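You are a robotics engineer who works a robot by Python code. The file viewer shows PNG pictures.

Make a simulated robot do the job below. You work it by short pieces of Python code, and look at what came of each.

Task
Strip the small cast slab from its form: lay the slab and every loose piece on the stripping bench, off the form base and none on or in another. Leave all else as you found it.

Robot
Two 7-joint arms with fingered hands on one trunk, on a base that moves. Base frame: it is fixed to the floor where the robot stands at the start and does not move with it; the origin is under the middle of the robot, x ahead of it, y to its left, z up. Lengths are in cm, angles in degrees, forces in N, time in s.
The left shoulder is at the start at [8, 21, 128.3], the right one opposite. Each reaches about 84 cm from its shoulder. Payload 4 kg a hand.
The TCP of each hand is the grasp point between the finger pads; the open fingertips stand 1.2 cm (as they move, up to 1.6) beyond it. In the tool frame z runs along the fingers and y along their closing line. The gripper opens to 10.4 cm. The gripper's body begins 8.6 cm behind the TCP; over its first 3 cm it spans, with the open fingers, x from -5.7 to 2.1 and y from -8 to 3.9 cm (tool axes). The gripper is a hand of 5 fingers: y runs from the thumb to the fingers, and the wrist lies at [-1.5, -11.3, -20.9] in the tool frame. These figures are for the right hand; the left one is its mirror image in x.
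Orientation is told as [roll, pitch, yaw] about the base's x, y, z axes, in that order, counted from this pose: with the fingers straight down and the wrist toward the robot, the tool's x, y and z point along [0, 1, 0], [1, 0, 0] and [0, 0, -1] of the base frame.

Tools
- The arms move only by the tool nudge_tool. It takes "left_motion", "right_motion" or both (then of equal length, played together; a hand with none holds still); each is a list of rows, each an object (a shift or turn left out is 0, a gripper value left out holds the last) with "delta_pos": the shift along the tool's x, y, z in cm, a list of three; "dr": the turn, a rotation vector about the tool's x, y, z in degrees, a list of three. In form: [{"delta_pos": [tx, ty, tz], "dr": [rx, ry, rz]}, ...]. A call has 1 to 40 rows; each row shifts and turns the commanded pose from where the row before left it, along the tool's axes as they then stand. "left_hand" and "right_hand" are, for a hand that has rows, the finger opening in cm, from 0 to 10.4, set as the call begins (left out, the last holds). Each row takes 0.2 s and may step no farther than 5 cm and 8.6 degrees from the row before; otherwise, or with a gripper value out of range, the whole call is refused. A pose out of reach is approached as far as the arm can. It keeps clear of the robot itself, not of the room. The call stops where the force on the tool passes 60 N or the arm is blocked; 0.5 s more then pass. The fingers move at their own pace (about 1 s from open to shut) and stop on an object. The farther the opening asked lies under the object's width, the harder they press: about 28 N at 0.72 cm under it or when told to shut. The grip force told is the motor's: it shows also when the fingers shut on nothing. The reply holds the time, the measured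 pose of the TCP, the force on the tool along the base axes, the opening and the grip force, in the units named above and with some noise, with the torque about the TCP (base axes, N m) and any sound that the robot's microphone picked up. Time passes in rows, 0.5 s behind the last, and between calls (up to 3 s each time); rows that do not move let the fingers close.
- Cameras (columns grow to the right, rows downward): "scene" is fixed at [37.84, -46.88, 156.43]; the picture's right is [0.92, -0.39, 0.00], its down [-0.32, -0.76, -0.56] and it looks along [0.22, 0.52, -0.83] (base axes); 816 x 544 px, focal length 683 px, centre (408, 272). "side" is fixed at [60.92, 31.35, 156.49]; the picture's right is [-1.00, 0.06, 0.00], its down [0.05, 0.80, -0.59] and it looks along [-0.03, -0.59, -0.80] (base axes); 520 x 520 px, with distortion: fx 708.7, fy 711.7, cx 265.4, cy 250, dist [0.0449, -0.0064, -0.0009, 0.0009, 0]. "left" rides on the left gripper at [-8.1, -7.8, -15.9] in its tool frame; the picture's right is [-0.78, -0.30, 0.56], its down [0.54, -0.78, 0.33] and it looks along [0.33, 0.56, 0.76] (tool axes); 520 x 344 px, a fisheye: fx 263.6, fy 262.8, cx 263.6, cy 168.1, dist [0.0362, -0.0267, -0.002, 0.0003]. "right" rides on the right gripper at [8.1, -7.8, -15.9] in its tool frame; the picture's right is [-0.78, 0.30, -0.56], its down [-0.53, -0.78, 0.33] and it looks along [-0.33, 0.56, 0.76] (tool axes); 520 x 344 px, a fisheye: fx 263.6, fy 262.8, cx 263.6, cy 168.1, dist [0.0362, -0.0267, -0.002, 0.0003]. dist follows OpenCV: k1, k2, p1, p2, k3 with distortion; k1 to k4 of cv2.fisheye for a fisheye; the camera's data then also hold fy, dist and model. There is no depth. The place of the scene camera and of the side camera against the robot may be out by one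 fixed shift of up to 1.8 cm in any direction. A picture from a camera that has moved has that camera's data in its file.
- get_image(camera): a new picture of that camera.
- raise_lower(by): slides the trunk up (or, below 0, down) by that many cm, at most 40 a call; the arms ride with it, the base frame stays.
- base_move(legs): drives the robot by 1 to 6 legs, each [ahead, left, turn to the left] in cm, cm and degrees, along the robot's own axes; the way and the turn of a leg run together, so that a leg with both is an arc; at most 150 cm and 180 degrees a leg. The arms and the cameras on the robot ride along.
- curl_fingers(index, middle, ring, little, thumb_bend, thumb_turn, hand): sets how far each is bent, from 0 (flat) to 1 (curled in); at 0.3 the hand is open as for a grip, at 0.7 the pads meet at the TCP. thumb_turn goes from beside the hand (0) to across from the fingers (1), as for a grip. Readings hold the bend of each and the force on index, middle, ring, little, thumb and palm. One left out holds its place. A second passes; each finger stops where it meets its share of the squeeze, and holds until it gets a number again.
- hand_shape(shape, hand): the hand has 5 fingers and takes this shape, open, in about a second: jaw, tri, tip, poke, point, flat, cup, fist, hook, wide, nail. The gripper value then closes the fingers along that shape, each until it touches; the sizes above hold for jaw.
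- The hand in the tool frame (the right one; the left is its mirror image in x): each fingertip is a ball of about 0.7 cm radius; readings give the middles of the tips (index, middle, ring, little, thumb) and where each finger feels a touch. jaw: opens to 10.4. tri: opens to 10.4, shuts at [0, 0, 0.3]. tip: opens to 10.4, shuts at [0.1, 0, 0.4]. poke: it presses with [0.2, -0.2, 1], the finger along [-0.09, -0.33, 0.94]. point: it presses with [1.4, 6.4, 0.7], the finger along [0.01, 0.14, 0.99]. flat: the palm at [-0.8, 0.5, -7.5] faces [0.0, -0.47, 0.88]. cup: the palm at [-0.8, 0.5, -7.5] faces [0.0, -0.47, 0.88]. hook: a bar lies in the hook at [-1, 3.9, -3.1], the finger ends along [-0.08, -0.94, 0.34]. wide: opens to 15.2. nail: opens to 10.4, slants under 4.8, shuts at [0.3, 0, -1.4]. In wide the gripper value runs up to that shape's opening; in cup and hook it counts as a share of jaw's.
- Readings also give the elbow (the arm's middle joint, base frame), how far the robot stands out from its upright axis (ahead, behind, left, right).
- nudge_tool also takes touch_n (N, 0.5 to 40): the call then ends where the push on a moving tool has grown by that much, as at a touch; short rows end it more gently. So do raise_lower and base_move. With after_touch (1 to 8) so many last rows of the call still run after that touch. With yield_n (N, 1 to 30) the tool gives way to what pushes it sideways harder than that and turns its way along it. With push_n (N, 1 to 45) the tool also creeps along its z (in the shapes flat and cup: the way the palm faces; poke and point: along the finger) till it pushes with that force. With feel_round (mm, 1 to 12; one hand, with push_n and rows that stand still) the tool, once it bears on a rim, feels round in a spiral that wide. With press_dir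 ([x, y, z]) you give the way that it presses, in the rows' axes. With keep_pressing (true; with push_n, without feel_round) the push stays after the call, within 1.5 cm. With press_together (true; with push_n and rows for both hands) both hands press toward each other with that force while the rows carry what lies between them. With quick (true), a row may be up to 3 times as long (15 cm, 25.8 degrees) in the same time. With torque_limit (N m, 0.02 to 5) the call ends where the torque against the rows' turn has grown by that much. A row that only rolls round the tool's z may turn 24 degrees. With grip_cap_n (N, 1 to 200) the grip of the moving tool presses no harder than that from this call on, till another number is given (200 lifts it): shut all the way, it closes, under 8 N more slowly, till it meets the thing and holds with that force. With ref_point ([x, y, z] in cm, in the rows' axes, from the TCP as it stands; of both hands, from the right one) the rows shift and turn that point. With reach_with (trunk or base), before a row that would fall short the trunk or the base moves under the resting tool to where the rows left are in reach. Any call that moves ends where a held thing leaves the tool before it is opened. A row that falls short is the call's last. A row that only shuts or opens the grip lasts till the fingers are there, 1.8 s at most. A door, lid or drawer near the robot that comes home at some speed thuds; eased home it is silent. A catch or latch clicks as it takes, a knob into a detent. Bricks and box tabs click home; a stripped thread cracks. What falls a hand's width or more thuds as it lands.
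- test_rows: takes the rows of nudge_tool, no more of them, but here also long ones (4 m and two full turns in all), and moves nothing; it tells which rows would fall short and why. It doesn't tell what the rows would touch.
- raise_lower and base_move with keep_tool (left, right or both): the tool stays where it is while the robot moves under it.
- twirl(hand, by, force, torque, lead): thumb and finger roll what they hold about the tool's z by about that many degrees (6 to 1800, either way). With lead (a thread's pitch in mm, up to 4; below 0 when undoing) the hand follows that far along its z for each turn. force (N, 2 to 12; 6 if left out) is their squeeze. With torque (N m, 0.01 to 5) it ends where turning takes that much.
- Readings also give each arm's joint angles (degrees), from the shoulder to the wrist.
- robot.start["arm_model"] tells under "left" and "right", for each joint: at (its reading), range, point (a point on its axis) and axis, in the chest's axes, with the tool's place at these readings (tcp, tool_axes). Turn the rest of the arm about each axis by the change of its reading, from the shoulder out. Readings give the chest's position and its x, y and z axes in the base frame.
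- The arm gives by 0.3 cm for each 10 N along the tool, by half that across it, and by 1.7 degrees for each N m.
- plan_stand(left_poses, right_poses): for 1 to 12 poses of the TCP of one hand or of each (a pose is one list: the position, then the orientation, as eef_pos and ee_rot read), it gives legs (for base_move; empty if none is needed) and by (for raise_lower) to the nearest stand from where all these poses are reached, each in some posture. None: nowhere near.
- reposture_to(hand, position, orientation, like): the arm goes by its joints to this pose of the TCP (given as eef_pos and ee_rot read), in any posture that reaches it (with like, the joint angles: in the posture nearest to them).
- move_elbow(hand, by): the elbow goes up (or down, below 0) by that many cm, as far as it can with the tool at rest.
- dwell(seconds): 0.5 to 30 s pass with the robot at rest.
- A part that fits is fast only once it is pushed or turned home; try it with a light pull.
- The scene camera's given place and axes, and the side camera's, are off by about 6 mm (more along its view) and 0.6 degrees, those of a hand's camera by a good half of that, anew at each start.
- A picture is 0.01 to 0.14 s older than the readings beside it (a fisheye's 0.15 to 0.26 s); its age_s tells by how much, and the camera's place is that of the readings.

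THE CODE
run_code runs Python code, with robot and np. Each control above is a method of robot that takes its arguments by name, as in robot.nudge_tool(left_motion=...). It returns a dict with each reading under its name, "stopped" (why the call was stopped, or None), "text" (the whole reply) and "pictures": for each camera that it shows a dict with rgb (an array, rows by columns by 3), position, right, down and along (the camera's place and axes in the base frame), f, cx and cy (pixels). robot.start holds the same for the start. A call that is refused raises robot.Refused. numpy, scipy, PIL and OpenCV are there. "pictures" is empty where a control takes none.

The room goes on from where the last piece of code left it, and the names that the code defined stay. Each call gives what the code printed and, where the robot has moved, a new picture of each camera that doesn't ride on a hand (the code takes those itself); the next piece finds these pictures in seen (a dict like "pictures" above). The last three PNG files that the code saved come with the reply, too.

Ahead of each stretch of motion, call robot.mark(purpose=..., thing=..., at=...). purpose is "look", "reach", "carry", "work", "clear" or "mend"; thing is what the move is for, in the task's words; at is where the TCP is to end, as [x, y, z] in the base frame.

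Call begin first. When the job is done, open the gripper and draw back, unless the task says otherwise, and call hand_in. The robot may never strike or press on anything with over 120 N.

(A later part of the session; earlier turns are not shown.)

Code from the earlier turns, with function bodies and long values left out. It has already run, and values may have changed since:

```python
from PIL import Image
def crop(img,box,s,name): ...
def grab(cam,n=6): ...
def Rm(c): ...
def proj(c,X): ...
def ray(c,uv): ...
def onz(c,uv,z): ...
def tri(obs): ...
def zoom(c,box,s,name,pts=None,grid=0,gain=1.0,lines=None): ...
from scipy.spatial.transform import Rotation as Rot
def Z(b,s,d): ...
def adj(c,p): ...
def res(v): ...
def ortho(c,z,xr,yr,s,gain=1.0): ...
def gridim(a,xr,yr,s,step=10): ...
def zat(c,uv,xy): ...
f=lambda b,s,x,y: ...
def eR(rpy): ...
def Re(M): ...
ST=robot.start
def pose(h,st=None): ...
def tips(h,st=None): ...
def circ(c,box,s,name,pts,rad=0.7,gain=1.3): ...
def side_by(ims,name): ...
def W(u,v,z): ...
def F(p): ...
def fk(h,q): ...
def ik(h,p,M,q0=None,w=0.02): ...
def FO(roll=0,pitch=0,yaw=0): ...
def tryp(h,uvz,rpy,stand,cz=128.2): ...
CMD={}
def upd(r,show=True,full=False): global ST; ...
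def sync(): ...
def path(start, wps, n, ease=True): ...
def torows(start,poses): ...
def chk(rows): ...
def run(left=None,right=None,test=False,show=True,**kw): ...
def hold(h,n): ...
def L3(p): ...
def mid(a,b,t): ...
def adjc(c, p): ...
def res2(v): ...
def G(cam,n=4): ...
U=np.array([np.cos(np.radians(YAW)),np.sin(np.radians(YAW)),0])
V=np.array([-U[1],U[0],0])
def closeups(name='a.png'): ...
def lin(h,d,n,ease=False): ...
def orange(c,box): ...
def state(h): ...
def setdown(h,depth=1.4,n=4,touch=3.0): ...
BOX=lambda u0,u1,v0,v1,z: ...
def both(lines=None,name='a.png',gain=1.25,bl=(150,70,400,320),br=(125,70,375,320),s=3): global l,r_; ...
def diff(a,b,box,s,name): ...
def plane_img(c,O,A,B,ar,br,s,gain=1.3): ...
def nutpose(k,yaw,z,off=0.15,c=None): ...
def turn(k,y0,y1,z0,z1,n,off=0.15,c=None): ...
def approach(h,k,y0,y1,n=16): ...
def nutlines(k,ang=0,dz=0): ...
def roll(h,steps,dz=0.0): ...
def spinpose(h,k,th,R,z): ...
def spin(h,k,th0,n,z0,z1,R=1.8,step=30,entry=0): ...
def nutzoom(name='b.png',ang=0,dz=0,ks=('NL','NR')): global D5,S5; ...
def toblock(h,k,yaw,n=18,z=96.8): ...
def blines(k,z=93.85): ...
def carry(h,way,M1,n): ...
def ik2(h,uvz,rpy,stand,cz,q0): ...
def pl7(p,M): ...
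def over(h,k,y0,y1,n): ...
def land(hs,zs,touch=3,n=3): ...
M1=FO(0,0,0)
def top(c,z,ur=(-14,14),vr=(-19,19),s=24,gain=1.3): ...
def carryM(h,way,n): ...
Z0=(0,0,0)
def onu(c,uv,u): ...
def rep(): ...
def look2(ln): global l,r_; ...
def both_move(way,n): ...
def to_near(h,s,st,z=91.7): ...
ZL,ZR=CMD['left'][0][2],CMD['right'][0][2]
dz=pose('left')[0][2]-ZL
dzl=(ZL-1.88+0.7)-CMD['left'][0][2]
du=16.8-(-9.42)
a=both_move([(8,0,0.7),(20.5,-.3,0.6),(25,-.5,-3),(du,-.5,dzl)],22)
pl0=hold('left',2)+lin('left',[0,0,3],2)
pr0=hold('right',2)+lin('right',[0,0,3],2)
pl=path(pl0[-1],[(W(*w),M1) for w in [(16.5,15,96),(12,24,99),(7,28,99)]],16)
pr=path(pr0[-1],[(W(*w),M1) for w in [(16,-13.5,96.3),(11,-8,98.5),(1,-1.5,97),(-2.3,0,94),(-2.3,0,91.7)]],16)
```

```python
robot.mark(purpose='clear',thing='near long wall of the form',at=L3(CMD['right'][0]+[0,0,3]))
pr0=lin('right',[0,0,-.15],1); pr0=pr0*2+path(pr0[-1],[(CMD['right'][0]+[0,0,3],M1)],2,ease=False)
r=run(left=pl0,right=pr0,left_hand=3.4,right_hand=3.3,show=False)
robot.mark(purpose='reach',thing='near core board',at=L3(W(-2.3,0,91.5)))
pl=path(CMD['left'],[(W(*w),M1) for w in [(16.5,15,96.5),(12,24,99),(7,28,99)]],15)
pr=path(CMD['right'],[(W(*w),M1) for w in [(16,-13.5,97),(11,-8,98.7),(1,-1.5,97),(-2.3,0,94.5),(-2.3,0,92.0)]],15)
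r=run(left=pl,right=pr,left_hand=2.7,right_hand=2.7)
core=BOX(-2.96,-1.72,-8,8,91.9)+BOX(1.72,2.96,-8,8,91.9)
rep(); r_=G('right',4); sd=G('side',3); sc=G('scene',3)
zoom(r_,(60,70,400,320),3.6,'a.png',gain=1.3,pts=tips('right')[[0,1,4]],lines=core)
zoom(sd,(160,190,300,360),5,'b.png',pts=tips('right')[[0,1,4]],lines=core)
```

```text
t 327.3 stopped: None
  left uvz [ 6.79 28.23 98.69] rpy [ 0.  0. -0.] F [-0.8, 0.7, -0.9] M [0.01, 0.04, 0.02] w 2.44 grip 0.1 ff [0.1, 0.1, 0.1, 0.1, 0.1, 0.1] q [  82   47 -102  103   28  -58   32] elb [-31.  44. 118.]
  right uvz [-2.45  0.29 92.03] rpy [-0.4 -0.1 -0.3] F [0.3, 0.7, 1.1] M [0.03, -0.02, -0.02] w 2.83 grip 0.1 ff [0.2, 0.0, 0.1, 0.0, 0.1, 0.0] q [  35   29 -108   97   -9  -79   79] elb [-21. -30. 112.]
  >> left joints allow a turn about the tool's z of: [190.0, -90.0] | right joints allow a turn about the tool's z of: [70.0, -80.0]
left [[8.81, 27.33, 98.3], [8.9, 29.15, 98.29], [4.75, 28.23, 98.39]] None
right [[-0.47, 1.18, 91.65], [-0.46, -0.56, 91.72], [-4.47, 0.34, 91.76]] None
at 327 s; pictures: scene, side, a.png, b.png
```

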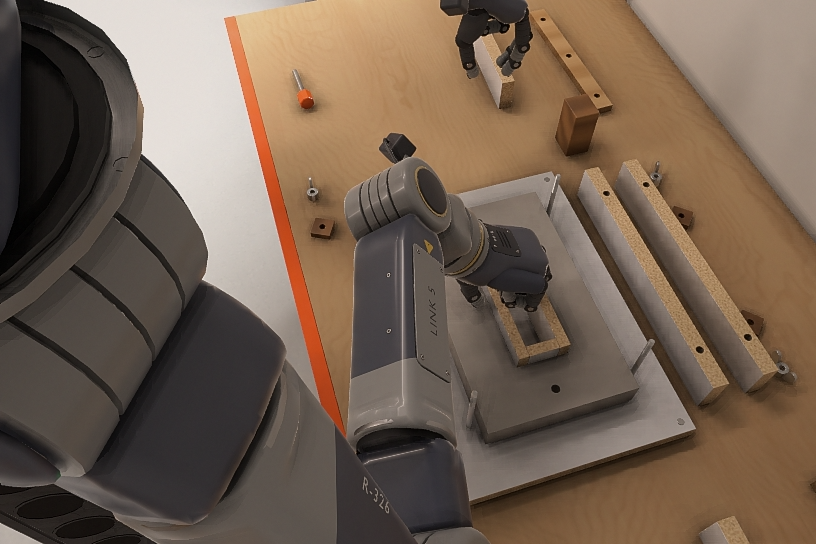

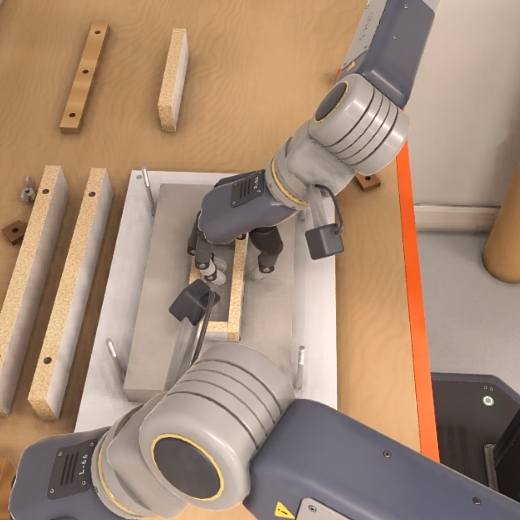

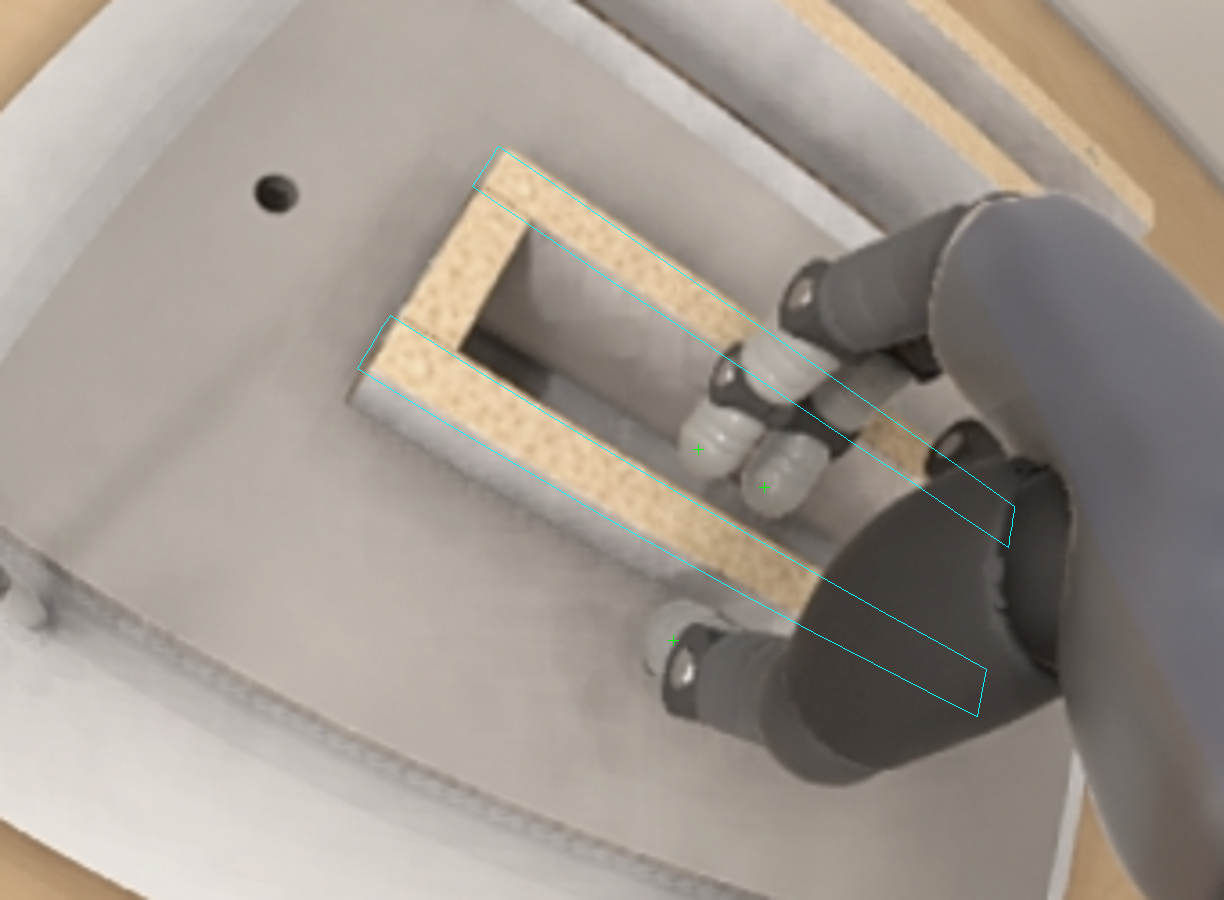

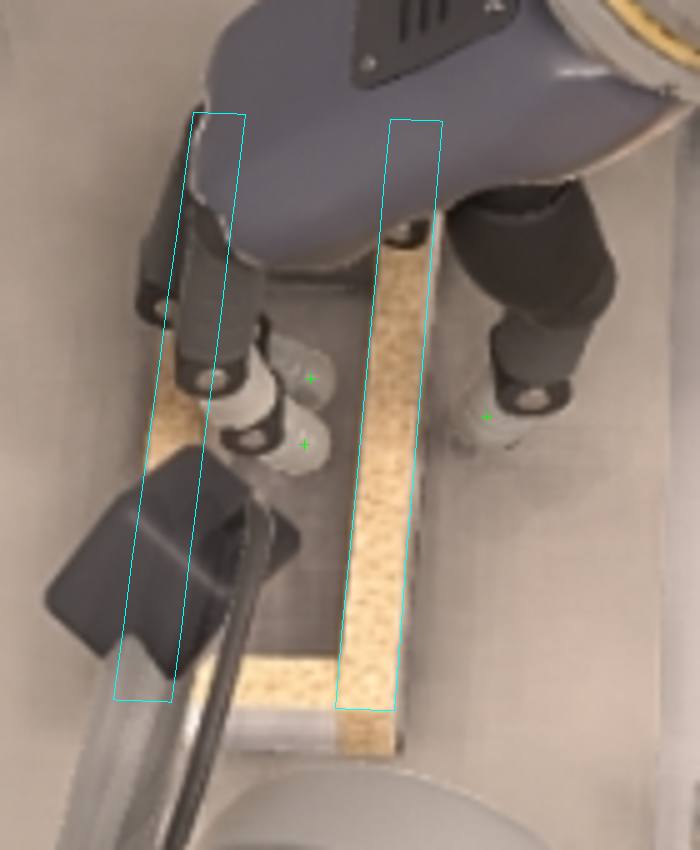

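```python
sync()
r=run(right=carryM('right',[(-2.32,0,91.52,Z0)],2))
z=pose('right')[0][2]
if 91.3<z<91.7 and ST['right_wrist_force'][2]<3:
    sync(); r=run(right=hold('right',1),right_hand=0,grip_cap_n=20)
rep(); r_=G('right',4)
zoom(r_,(60,70,400,320),3.6,'a.png',gain=1.3,pts=tips('right')[[0,1,4]],lines=core)
```

```text
t 328.2 stopped: None
  left uvz [ 6.74 28.25 98.72] rpy [ 0.  0. -0.] F [-1.1, -0.1, 0.0] M [0.03, 0.01, 0.04] w 2.44 grip 0.1 ff [0.1, 0.1, 0.1, 0.0, 0.1, 0.0] q [  82   48 -102  103   28  -58   32] elb [-31.  44. 118.]
  right uvz [-2.2   0.11 91.67] rpy [0.2 0.1 0.2] F [-2.6, 0.7, 2.7] M [-0.03, -0.08, 0.03] w 2.89 grip 0.1 ff [0.0, 2.7, 0.0, 0.1, 0.0, 0.0] q [  37   30 -109   97   -8  -77   78] elb [-21. -31. 112.]
  >> right joints allow a turn about the tool's z of: [70.0, -80.0]
t 330.3 stopped: None
  left uvz [ 6.78 28.27 98.7 ] rpy [ 0.  0. -0.] F [0.2, -0.6, -0.3] M [0.01, 0.0, -0.02] w 2.44 grip 0.0 ff [0.0, 0.1, 0.0, 0.1, 0.0, 0.0] q [  82   47 -102  103   28  -58   32] elb [-31.  44. 118.]
  right uvz [-2.16 -0.01 91.47] rpy [0.4 0.2 0.5] F [0.3, 1.4, 0.8] M [0.0, -0.03, 0.04] w 0.69 grip 19.8 ff [9.6, 10.5, 0.0, 0.0, 19.7, 0.0] q [  37   30 -109   97   -8  -77   78] elb [-22. -31. 112.]
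  >> right joints allow a turn about the tool's z of: [70.0, -80.0]
left [[8.8, 27.37, 98.31], [8.89, 29.19, 98.3], [4.74, 28.27, 98.4]] None
right [[-1.39, 0.87, 91.16], [-1.41, -1.19, 91.17], [-3.59, -0.05, 91.21]] [[0.85, 0.3, 0.25], [-1.16, 0.35, 0.38], None, None, [-0.07, -0.86, 0.28]]
at 330 s; pictures: scene, side, a.png
```

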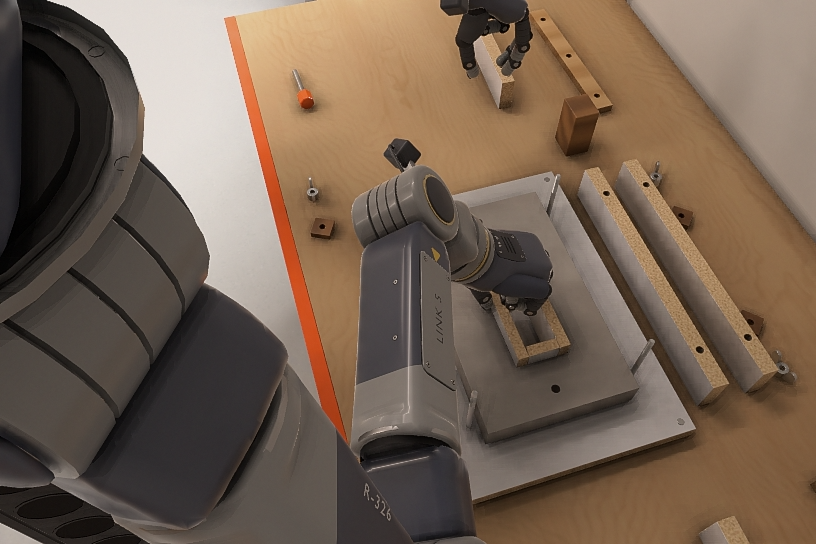

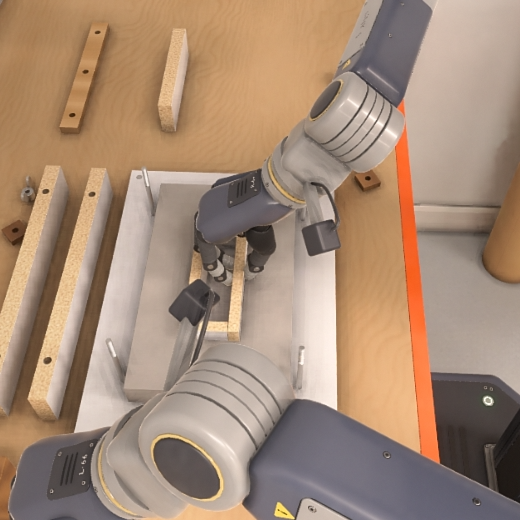

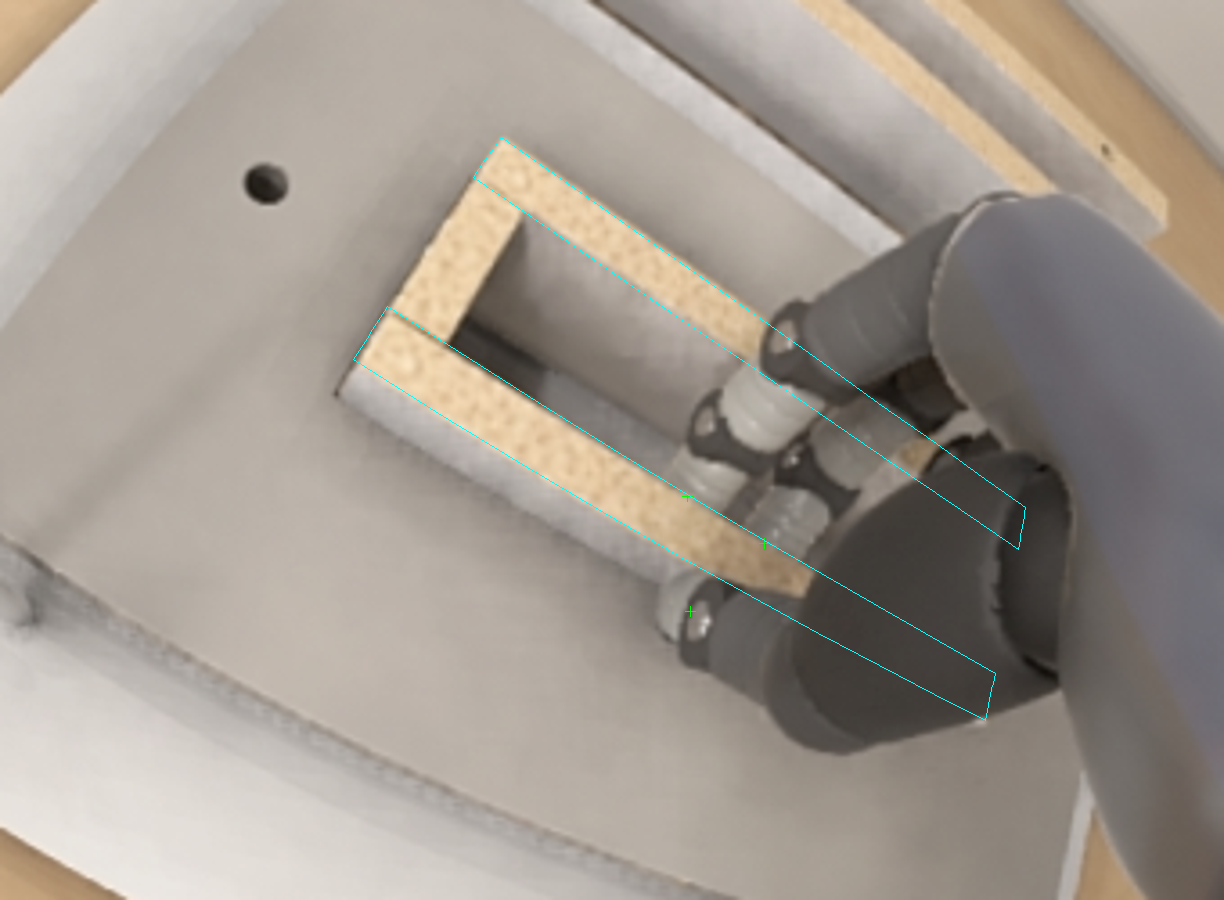

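```python
sync(); ZR=CMD['right'][0][2]
robot.mark(purpose='work',thing='near core board',at=L3(CMD['right'][0]+[0,0,6]))
r=run(right=lin('right',[0,0,1.8],6),touch_n=6)
dz=pose('right')[0][2]-ZR
rep(); r_=G('right',4)
zoom(r_,(60,70,400,320),3.6,'a.png',gain=1.3,pts=tips('right')[[0,1,4]],lines=BOX(-3.05,-1.8,-8,8,91.9+dz))
```

```text
t 331.6 stopped: stopped in row 4 (right hand): the force on the tool changed by as much as was asked; the commanded pose now lies on the row's line, as far along as the tool got
  left uvz [ 6.79 28.28 98.69] rpy [ 0.  0. -0.] F [-0.3, -0.6, -0.2] M [0.02, -0.01, -0.04] w 2.44 grip 0.0 ff [0.1, 0.0, 0.0, 0.0, 0.1, 0.1] q [  82   47 -102  103   28  -58   32] elb [-31.  44. 118.]
  right uvz [-2.04 -0.06 92.04] rpy [0.4 0.1 0.5] F [1.1, 2.5, -0.4] M [-0.01, -0.06, 0.05] w 0.63 grip 20.2 ff [9.8, 11.6, 0.0, 0.1, 20.6, 0.0] q [  37   30 -109   98   -8  -78   78] elb [-22. -31. 112.]
  >> right joints allow a turn about the tool's z of: [70.0, -80.0] | stopped in row 4 (right hand): the force on the tool changed by as much as was asked; the commanded pose now lies on the row's line, as far along as the tool got
left [[8.81, 27.38, 98.3], [8.9, 29.2, 98.29], [4.75, 28.28, 98.39]] None
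right [[-1.23, 0.84, 91.66], [-1.41, -1.45, 91.72], [-3.48, -0.22, 91.72]] [[0.87, 0.22, 0.35], [-1.42, 0.26, 0.39], None, None, [-0.09, -0.92, 0.25]]
at 332 s; pictures: scene, side, a.png
```

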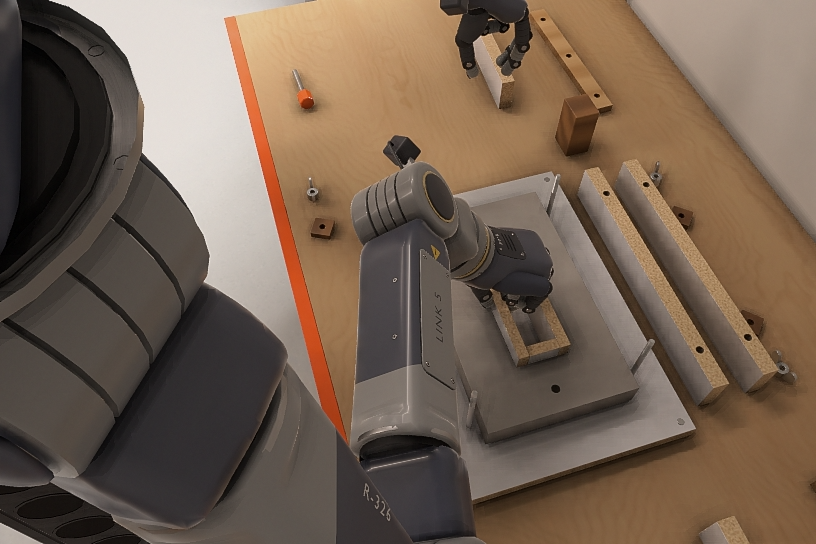

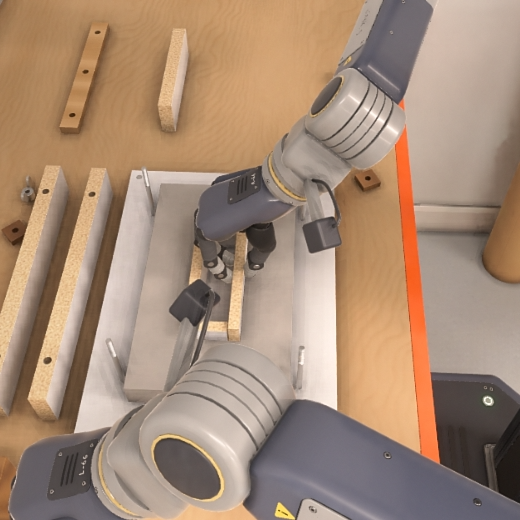

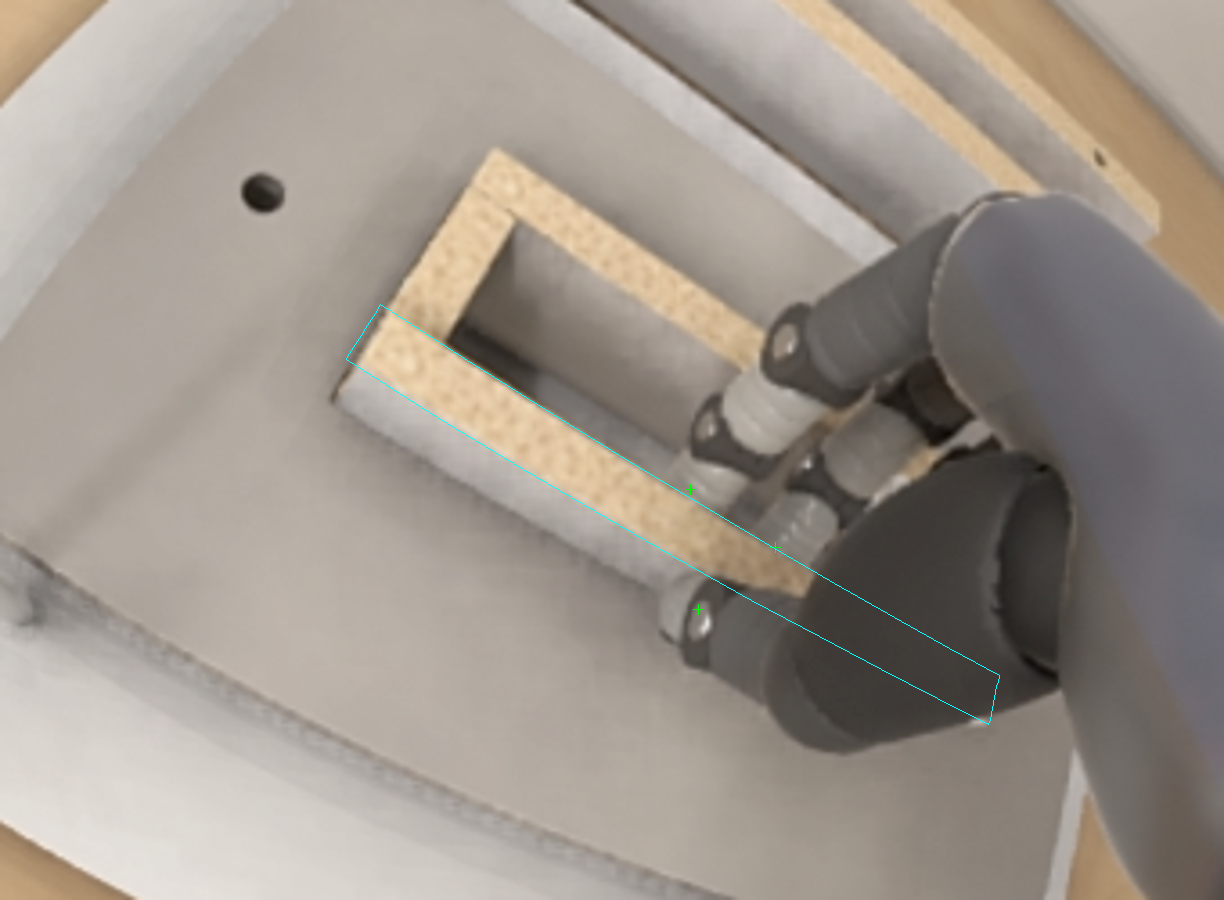

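```python
sd=G('side',6); sc=G('scene',6)
ln=BOX(-2.96,-1.72,-8,8,91.9)
zoom(sd,(205,305,255,350),14,'b.png',grid=10,lines=ln); a=Image.open('b.png').copy()
zoom(sc,(500,325,550,370),14,'b.png',grid=10,gain=1.5,lines=ln); side_by([a,Image.open('b.png').copy()],'b.png')
```

```text
at 332 s; pictures: b.png
```

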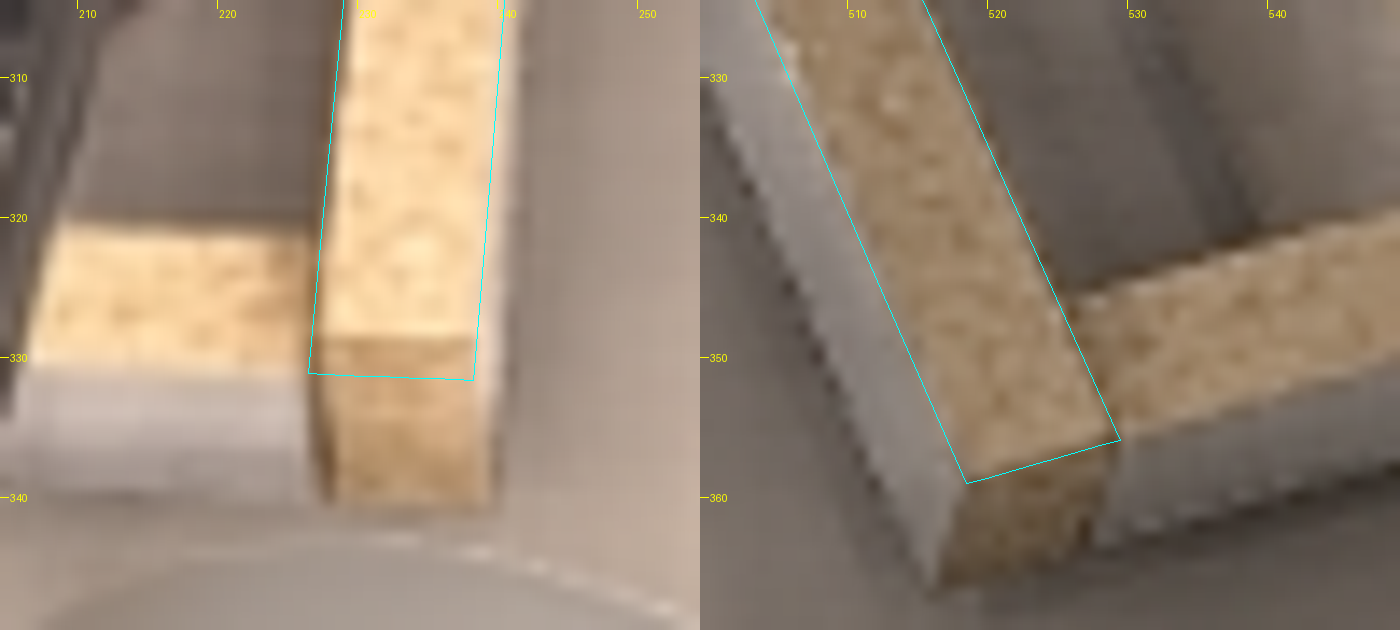

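```python
sync()
p,M=CMD['right']
M2=Rot.from_rotvec(np.radians(-1.8)*U).as_matrix()@FO(0.4,0,0)
ps=[(p+0.1*V,mid(M,M2,.5)),(p+0.2*V+0.03*U,M2)]
ps+=path(ps[-1],[(ps[-1][0]+[0,0,1.2],M2)],4,ease=False)
r=run(right=ps+ps[-1:]*2,touch_n=6)
def ends(ln):
    global sd,sc
    sd=G('side',4); sc=G('scene',4)
    zoom(sd,(175,285,265,350),8,'b.png',grid=10,lines=ln); a=Image.open('b.png').copy()
    zoom(sc,(495,305,585,370),8,'b.png',grid=10,gain=1.5,lines=ln); side_by([a,Image.open('b.png').copy()],'b.png')
dz=pose('right')[0][2]-ZR; print(dz); rep(); ends(BOX(-2.96,-1.72,-8,8,91.9+dz-.15))
```

```text
t 333.5 stopped: None
  left uvz [ 6.79 28.23 98.71] rpy [ 0.  0. -0.] F [0.4, -0.3, 0.0] M [0.0, -0.03, 0.04] w 2.44 grip 0.0 ff [0.1, 0.0, 0.0, 0.0, 0.1, 0.1] q [  82   47 -102  103   28  -58   32] elb [-31.  44. 118.]
  right uvz [-2.08 -0.05 93.17] rpy [-1.5 -0.2 -0.5] F [0.0, -0.4, -1.0] M [-0.05, 0.0, -0.02] w 0.59 grip 20.4 ff [9.0, 10.7, 0.1, 0.1, 19.6, 0.0] q [  33   29 -105   98   -9  -82   77] elb [-21. -30. 113.]
  >> right joints allow a turn about the tool's z of: [60.0, -80.0]
1.7000000000000028
left [[8.81, 27.33, 98.32], [8.9, 29.15, 98.31], [4.75, 28.23, 98.41]] None
right [[-1.25, 0.83, 92.77], [-1.38, -1.15, 92.86], [-3.47, -0.0, 92.86]] [[0.93, 0.31, 0.31], [-1.11, 0.31, 0.44], None, None, [0.04, -0.87, 0.28]]
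at 334 s; pictures: scene, side, b.png
```

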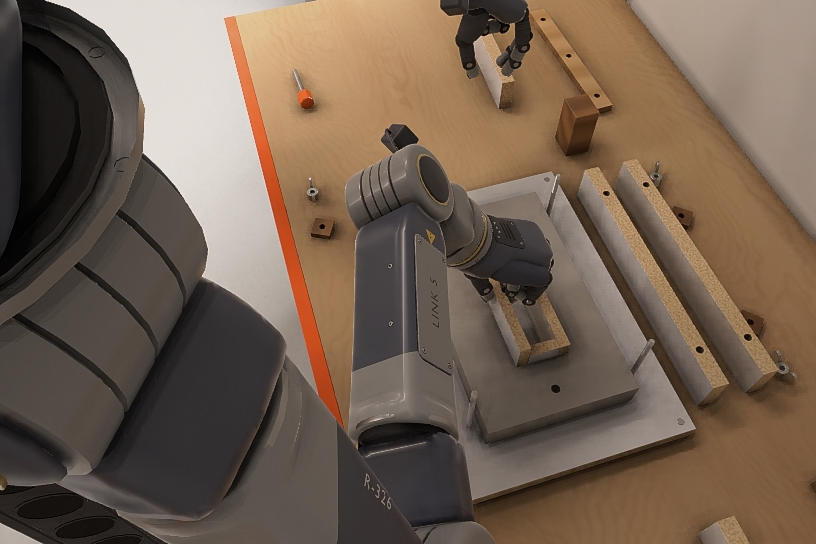

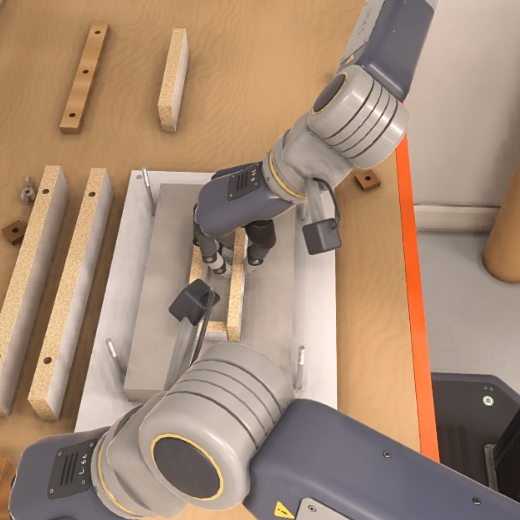

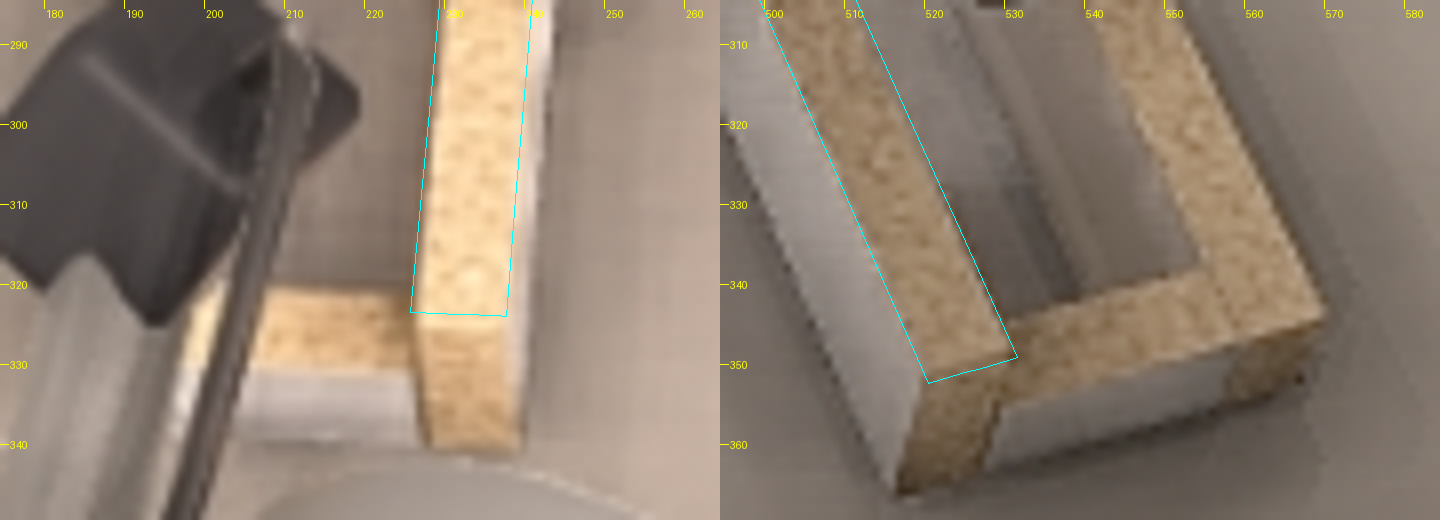

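```python
sync(); p,M=CMD['right']
M3=FO(-0.5,0,0)
ps=path(CMD['right'],[(p+[0,0,0.6],M3),(p+[0,0,2.4],M3)],7,ease=False)
ps+=path(ps[-1],[(p+[0,0,4.8],M3)],5,ease=False)
r=run(right=ps,touch_n=5)
dz=pose('right')[0][2]-ZR; print(dz); rep()
r_=G('right',4)
zoom(r_,(60,70,400,320),3.6,'a.png',gain=1.3,pts=tips('right')[[0,1,4]],lines=BOX(-2.96,-1.72,-8,8,91.9+dz-.15))
```

```text
t 336.3 stopped: None
  left uvz [ 6.78 28.24 98.71] rpy [ 0.  0. -0.] F [-0.7, 0.3, 0.2] M [0.02, 0.02, 0.02] w 2.44 grip 0.1 ff [0.0, 0.0, 0.1, 0.1, 0.0, 0.1] q [  82   48 -102  103   28  -58   32] elb [-31.  44. 118.]
  right uvz [-2.05  0.21 97.92] rpy [-0.4  0.   0.1] F [0.6, 0.2, -0.8] M [-0.01, 0.0, -0.01] w 0.62 grip 19.4 ff [8.8, 11.2, 0.1, 0.0, 19.8, 0.1] q [  31   31 -100  106   -5  -89   73] elb [-20. -30. 113.]
  >> right joints allow a turn about the tool's z of: [40.0, -80.0]
6.450000000000003
left [[8.8, 27.34, 98.32], [8.89, 29.16, 98.31], [4.74, 28.24, 98.41]] None
right [[-1.38, 1.07, 97.6], [-1.34, -0.88, 97.59], [-3.45, 0.04, 97.59]] [[0.88, 0.32, 0.38], [-1.07, 0.29, 0.35], None, None, [-0.16, -0.91, 0.27]]
at 336 s; pictures: scene, side, a.png
```

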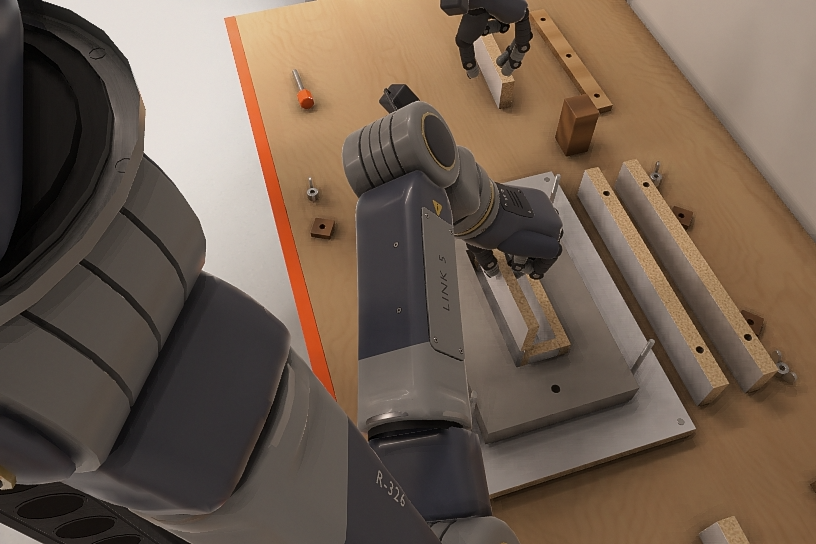

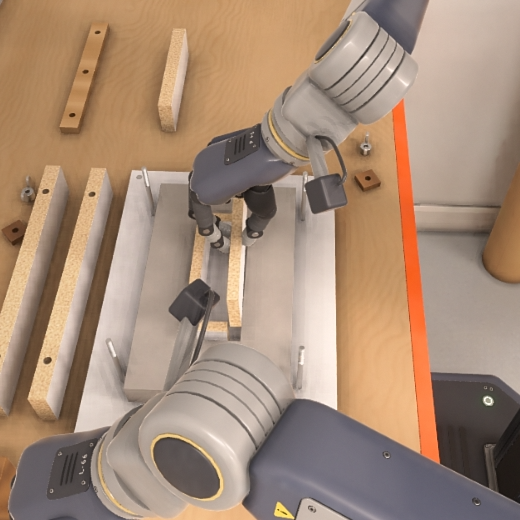

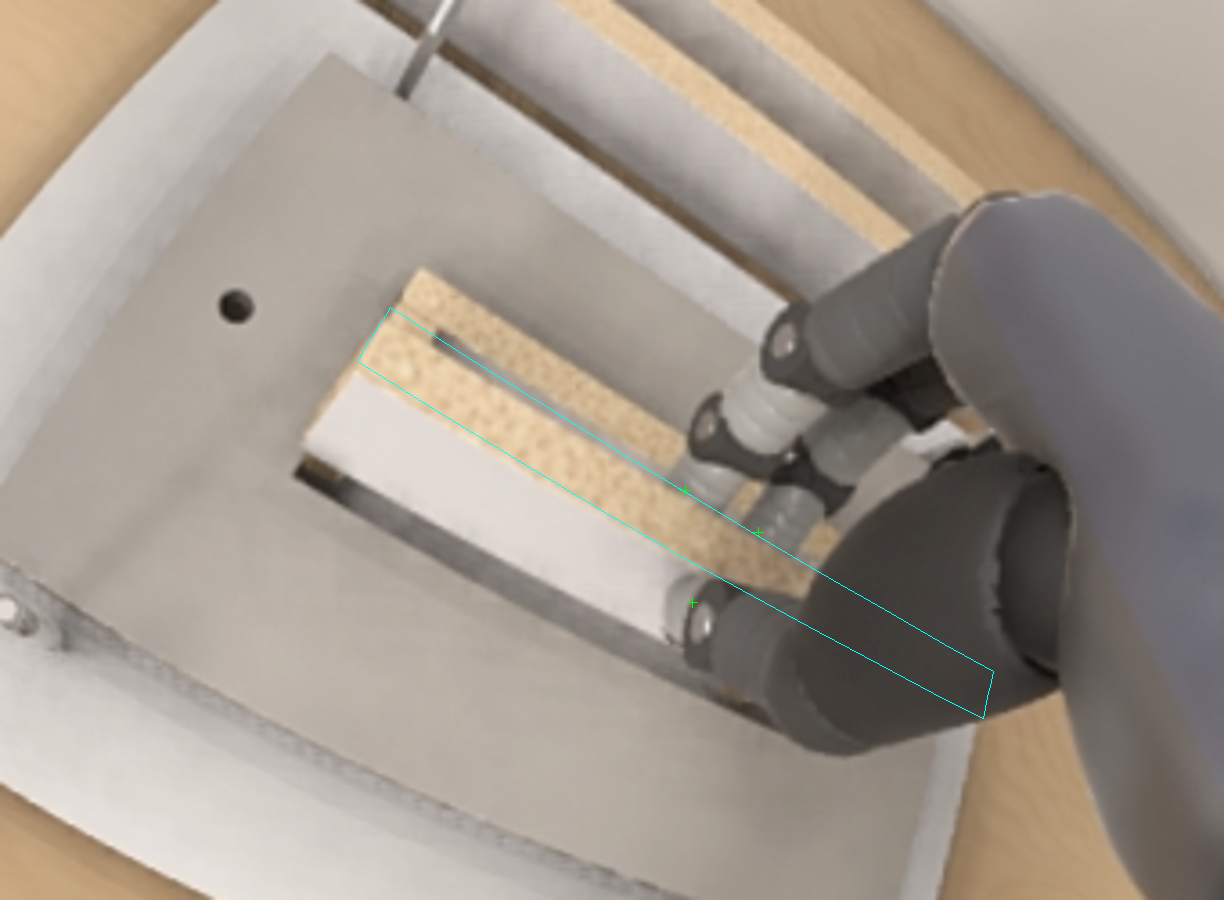

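```python
sync()
robot.mark(purpose='carry',thing='near core board',at=L3(W(1,-31.5,89.85)))
pr=carryM('right',[(-2,-8,98.4,(-.4,0,0)),(-1,-23,98,(-.4,0,0)),(0.7,-30.3,94.5,(-.4,0,0)),(1,-31.5,90.6,(-.4,0,0))],18)
pl=carryM('left',[(5,20,98.5,Z0),(3,6,97.5,Z0),(2.35,0.6,95,Z0),(2.3,0,92.1,Z0)],18)
run(left=pl,right=pr,test=True)
r=run(left=pl,right=pr)
rep(); both(lines=BOX(1.72,2.96,-8,8,91.9),bl=(130,50,460,320),br=(60,50,390,320),s=2.4)
```

```text
{'left_motion': (np.float64(2.26), np.float64(0.0)), 'right_motion': (np.float64(2.55), np.float64(0.02))}
every row is in reach
left fingertips at the last pose, as now bent (base frame): [[67.9, -16.5, 91.9], [68.2, -14.7, 91.9], [65.6, -12.9, 97.8], [65.6, -11.7, 98.5], [64.0, -15.2, 92.0]]
right fingertips at the last pose, as now bent (base frame): [[62.4, -45.9, 90.2], [62.3, -47.9, 90.1], [61.0, -49.1, 97.1], [60.8, -50.3, 97.6], [60.2, -46.7, 90.2]]
t 341.1 stopped: None
  left uvz [ 2.48 -0.01 92.37] rpy [ 0.1  0.  -0. ] F [-0.2, 0.9, -0.1] M [-0.04, -0.01, 0.01] w 2.44 grip 0.2 ff [0.0, 0.0, 0.0, 0.0, 0.0, 0.1] q [ 24  24 -87  90  -9 -75  67] elb [-22.  29. 111.]
  right uvz [  0.96 -31.7   90.36] rpy [-0.3  0.1  0.1] F [-0.2, 0.2, -0.1] M [-0.01, -0.01, -0.01] w 0.59 grip 20.4 ff [8.5, 11.5, 0.0, 0.0, 20.1, 0.1] q [  87   63 -130   97   17  -31   56] elb [-33. -47. 126.]
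  >> left joints allow a turn about the tool's z of: [220.0, -130.0] | right joints allow a turn about the tool's z of: [130.0, -30.0]
left [[4.5, -0.91, 91.98], [4.59, 0.91, 91.97], [0.44, -0.01, 92.07]] None
right [[1.7, -30.86, 89.9], [1.84, -32.59, 90.07], [-0.28, -31.98, 90.2]] [[0.84, 0.24, 0.28], [-0.89, 0.3, 0.24], None, None, [-0.21, -0.9, 0.33]]
at 341 s; pictures: scene, side, a.png
```

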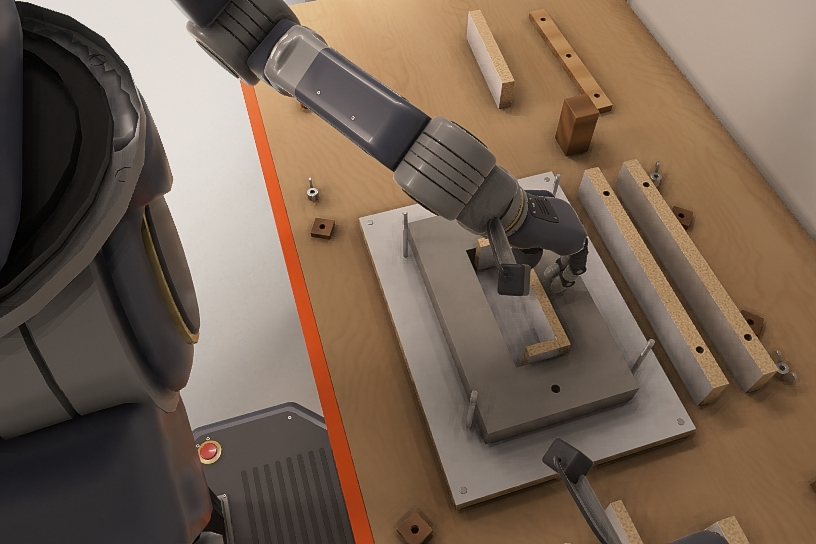

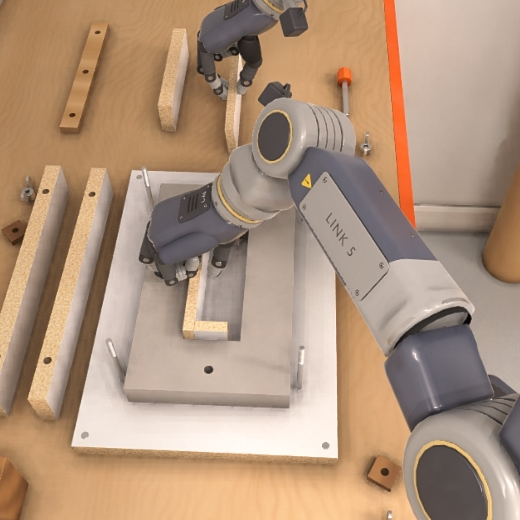

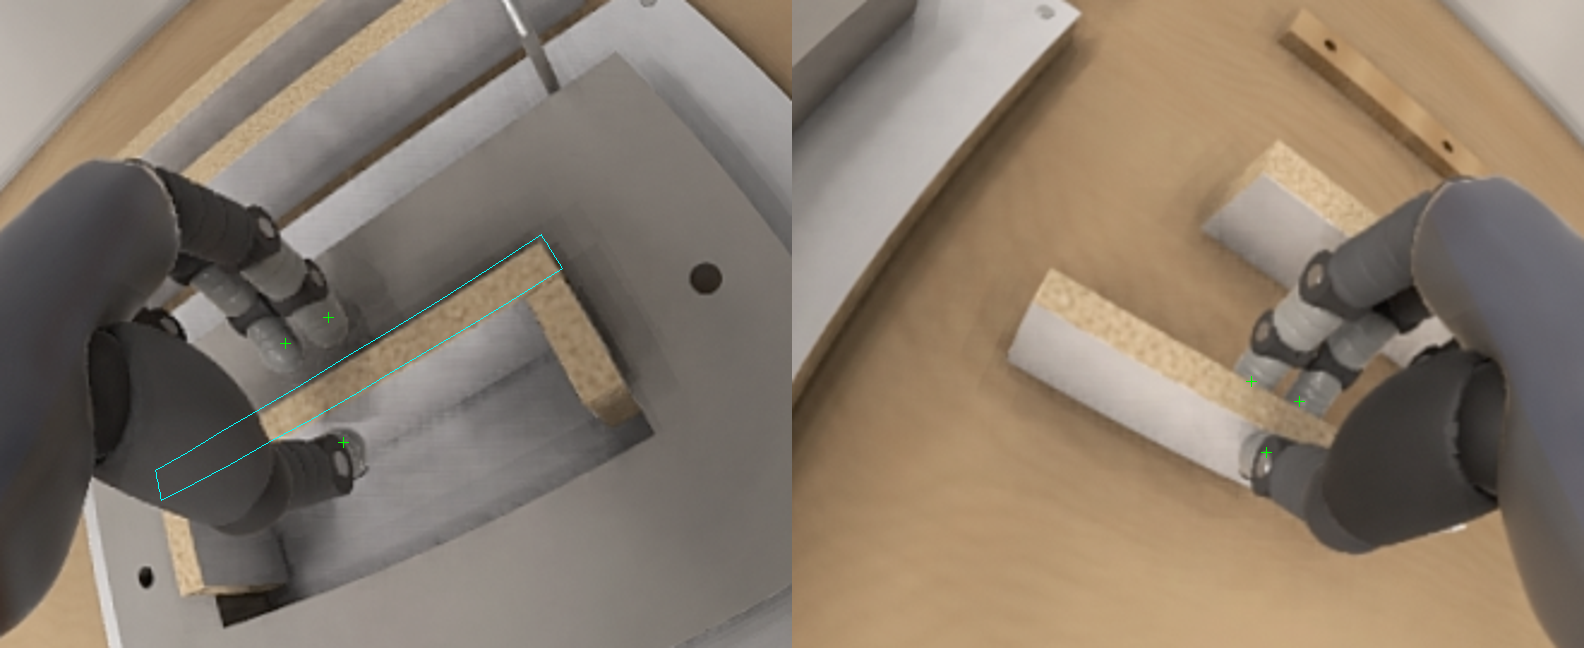

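```python
sync()
r=run(left=carryM('left',[(2.32,0,91.58,Z0)],3),right=lin('right',[0,0,89.72-CMD['right'][0][2]],3))
rep(); both(lines=BOX(1.72,2.96,-8,8,91.9)+BOX(0.15,1.4,-39.7,-23.7,90.05),bl=(130,50,460,320),br=(60,50,390,320),s=2.4)
```

```text
t 342.2 stopped: None
  left uvz [ 2.28  0.04 91.52] rpy [ 0.1  0.  -0. ] F [0.2, 0.3, 0.6] M [-0.02, -0.02, -0.03] w 2.44 grip 0.1 ff [0.0, 0.0, 0.0, 0.0, 0.0, 0.0] q [ 24  24 -87  89 -10 -74  68] elb [-22.  28. 111.]
  right uvz [  0.93 -31.67  89.82] rpy [-0.2  0.1  0.1] F [0.3, 0.0, 0.0] M [0.05, 0.0, 0.0] w 0.7 grip 20.4 ff [10.9, 9.1, 0.0, 0.0, 20.4, 0.0] q [  87   62 -130   96   17  -31   56] elb [-33. -47. 125.]
  >> left joints allow a turn about the tool's z of: [70.0, -130.0] | right joints allow a turn about the tool's z of: [160.0, -30.0]
left [[4.3, -0.86, 91.13], [4.39, 0.96, 91.12], [0.24, 0.04, 91.22]] None
right [[1.7, -30.96, 89.43], [1.48, -33.09, 89.5], [-0.51, -31.74, 89.56]] [[0.75, 0.49, 0.37], [-1.31, 0.13, 0.29], None, None, [-0.08, -0.87, 0.34]]
at 342 s; pictures: scene, side, a.png
```

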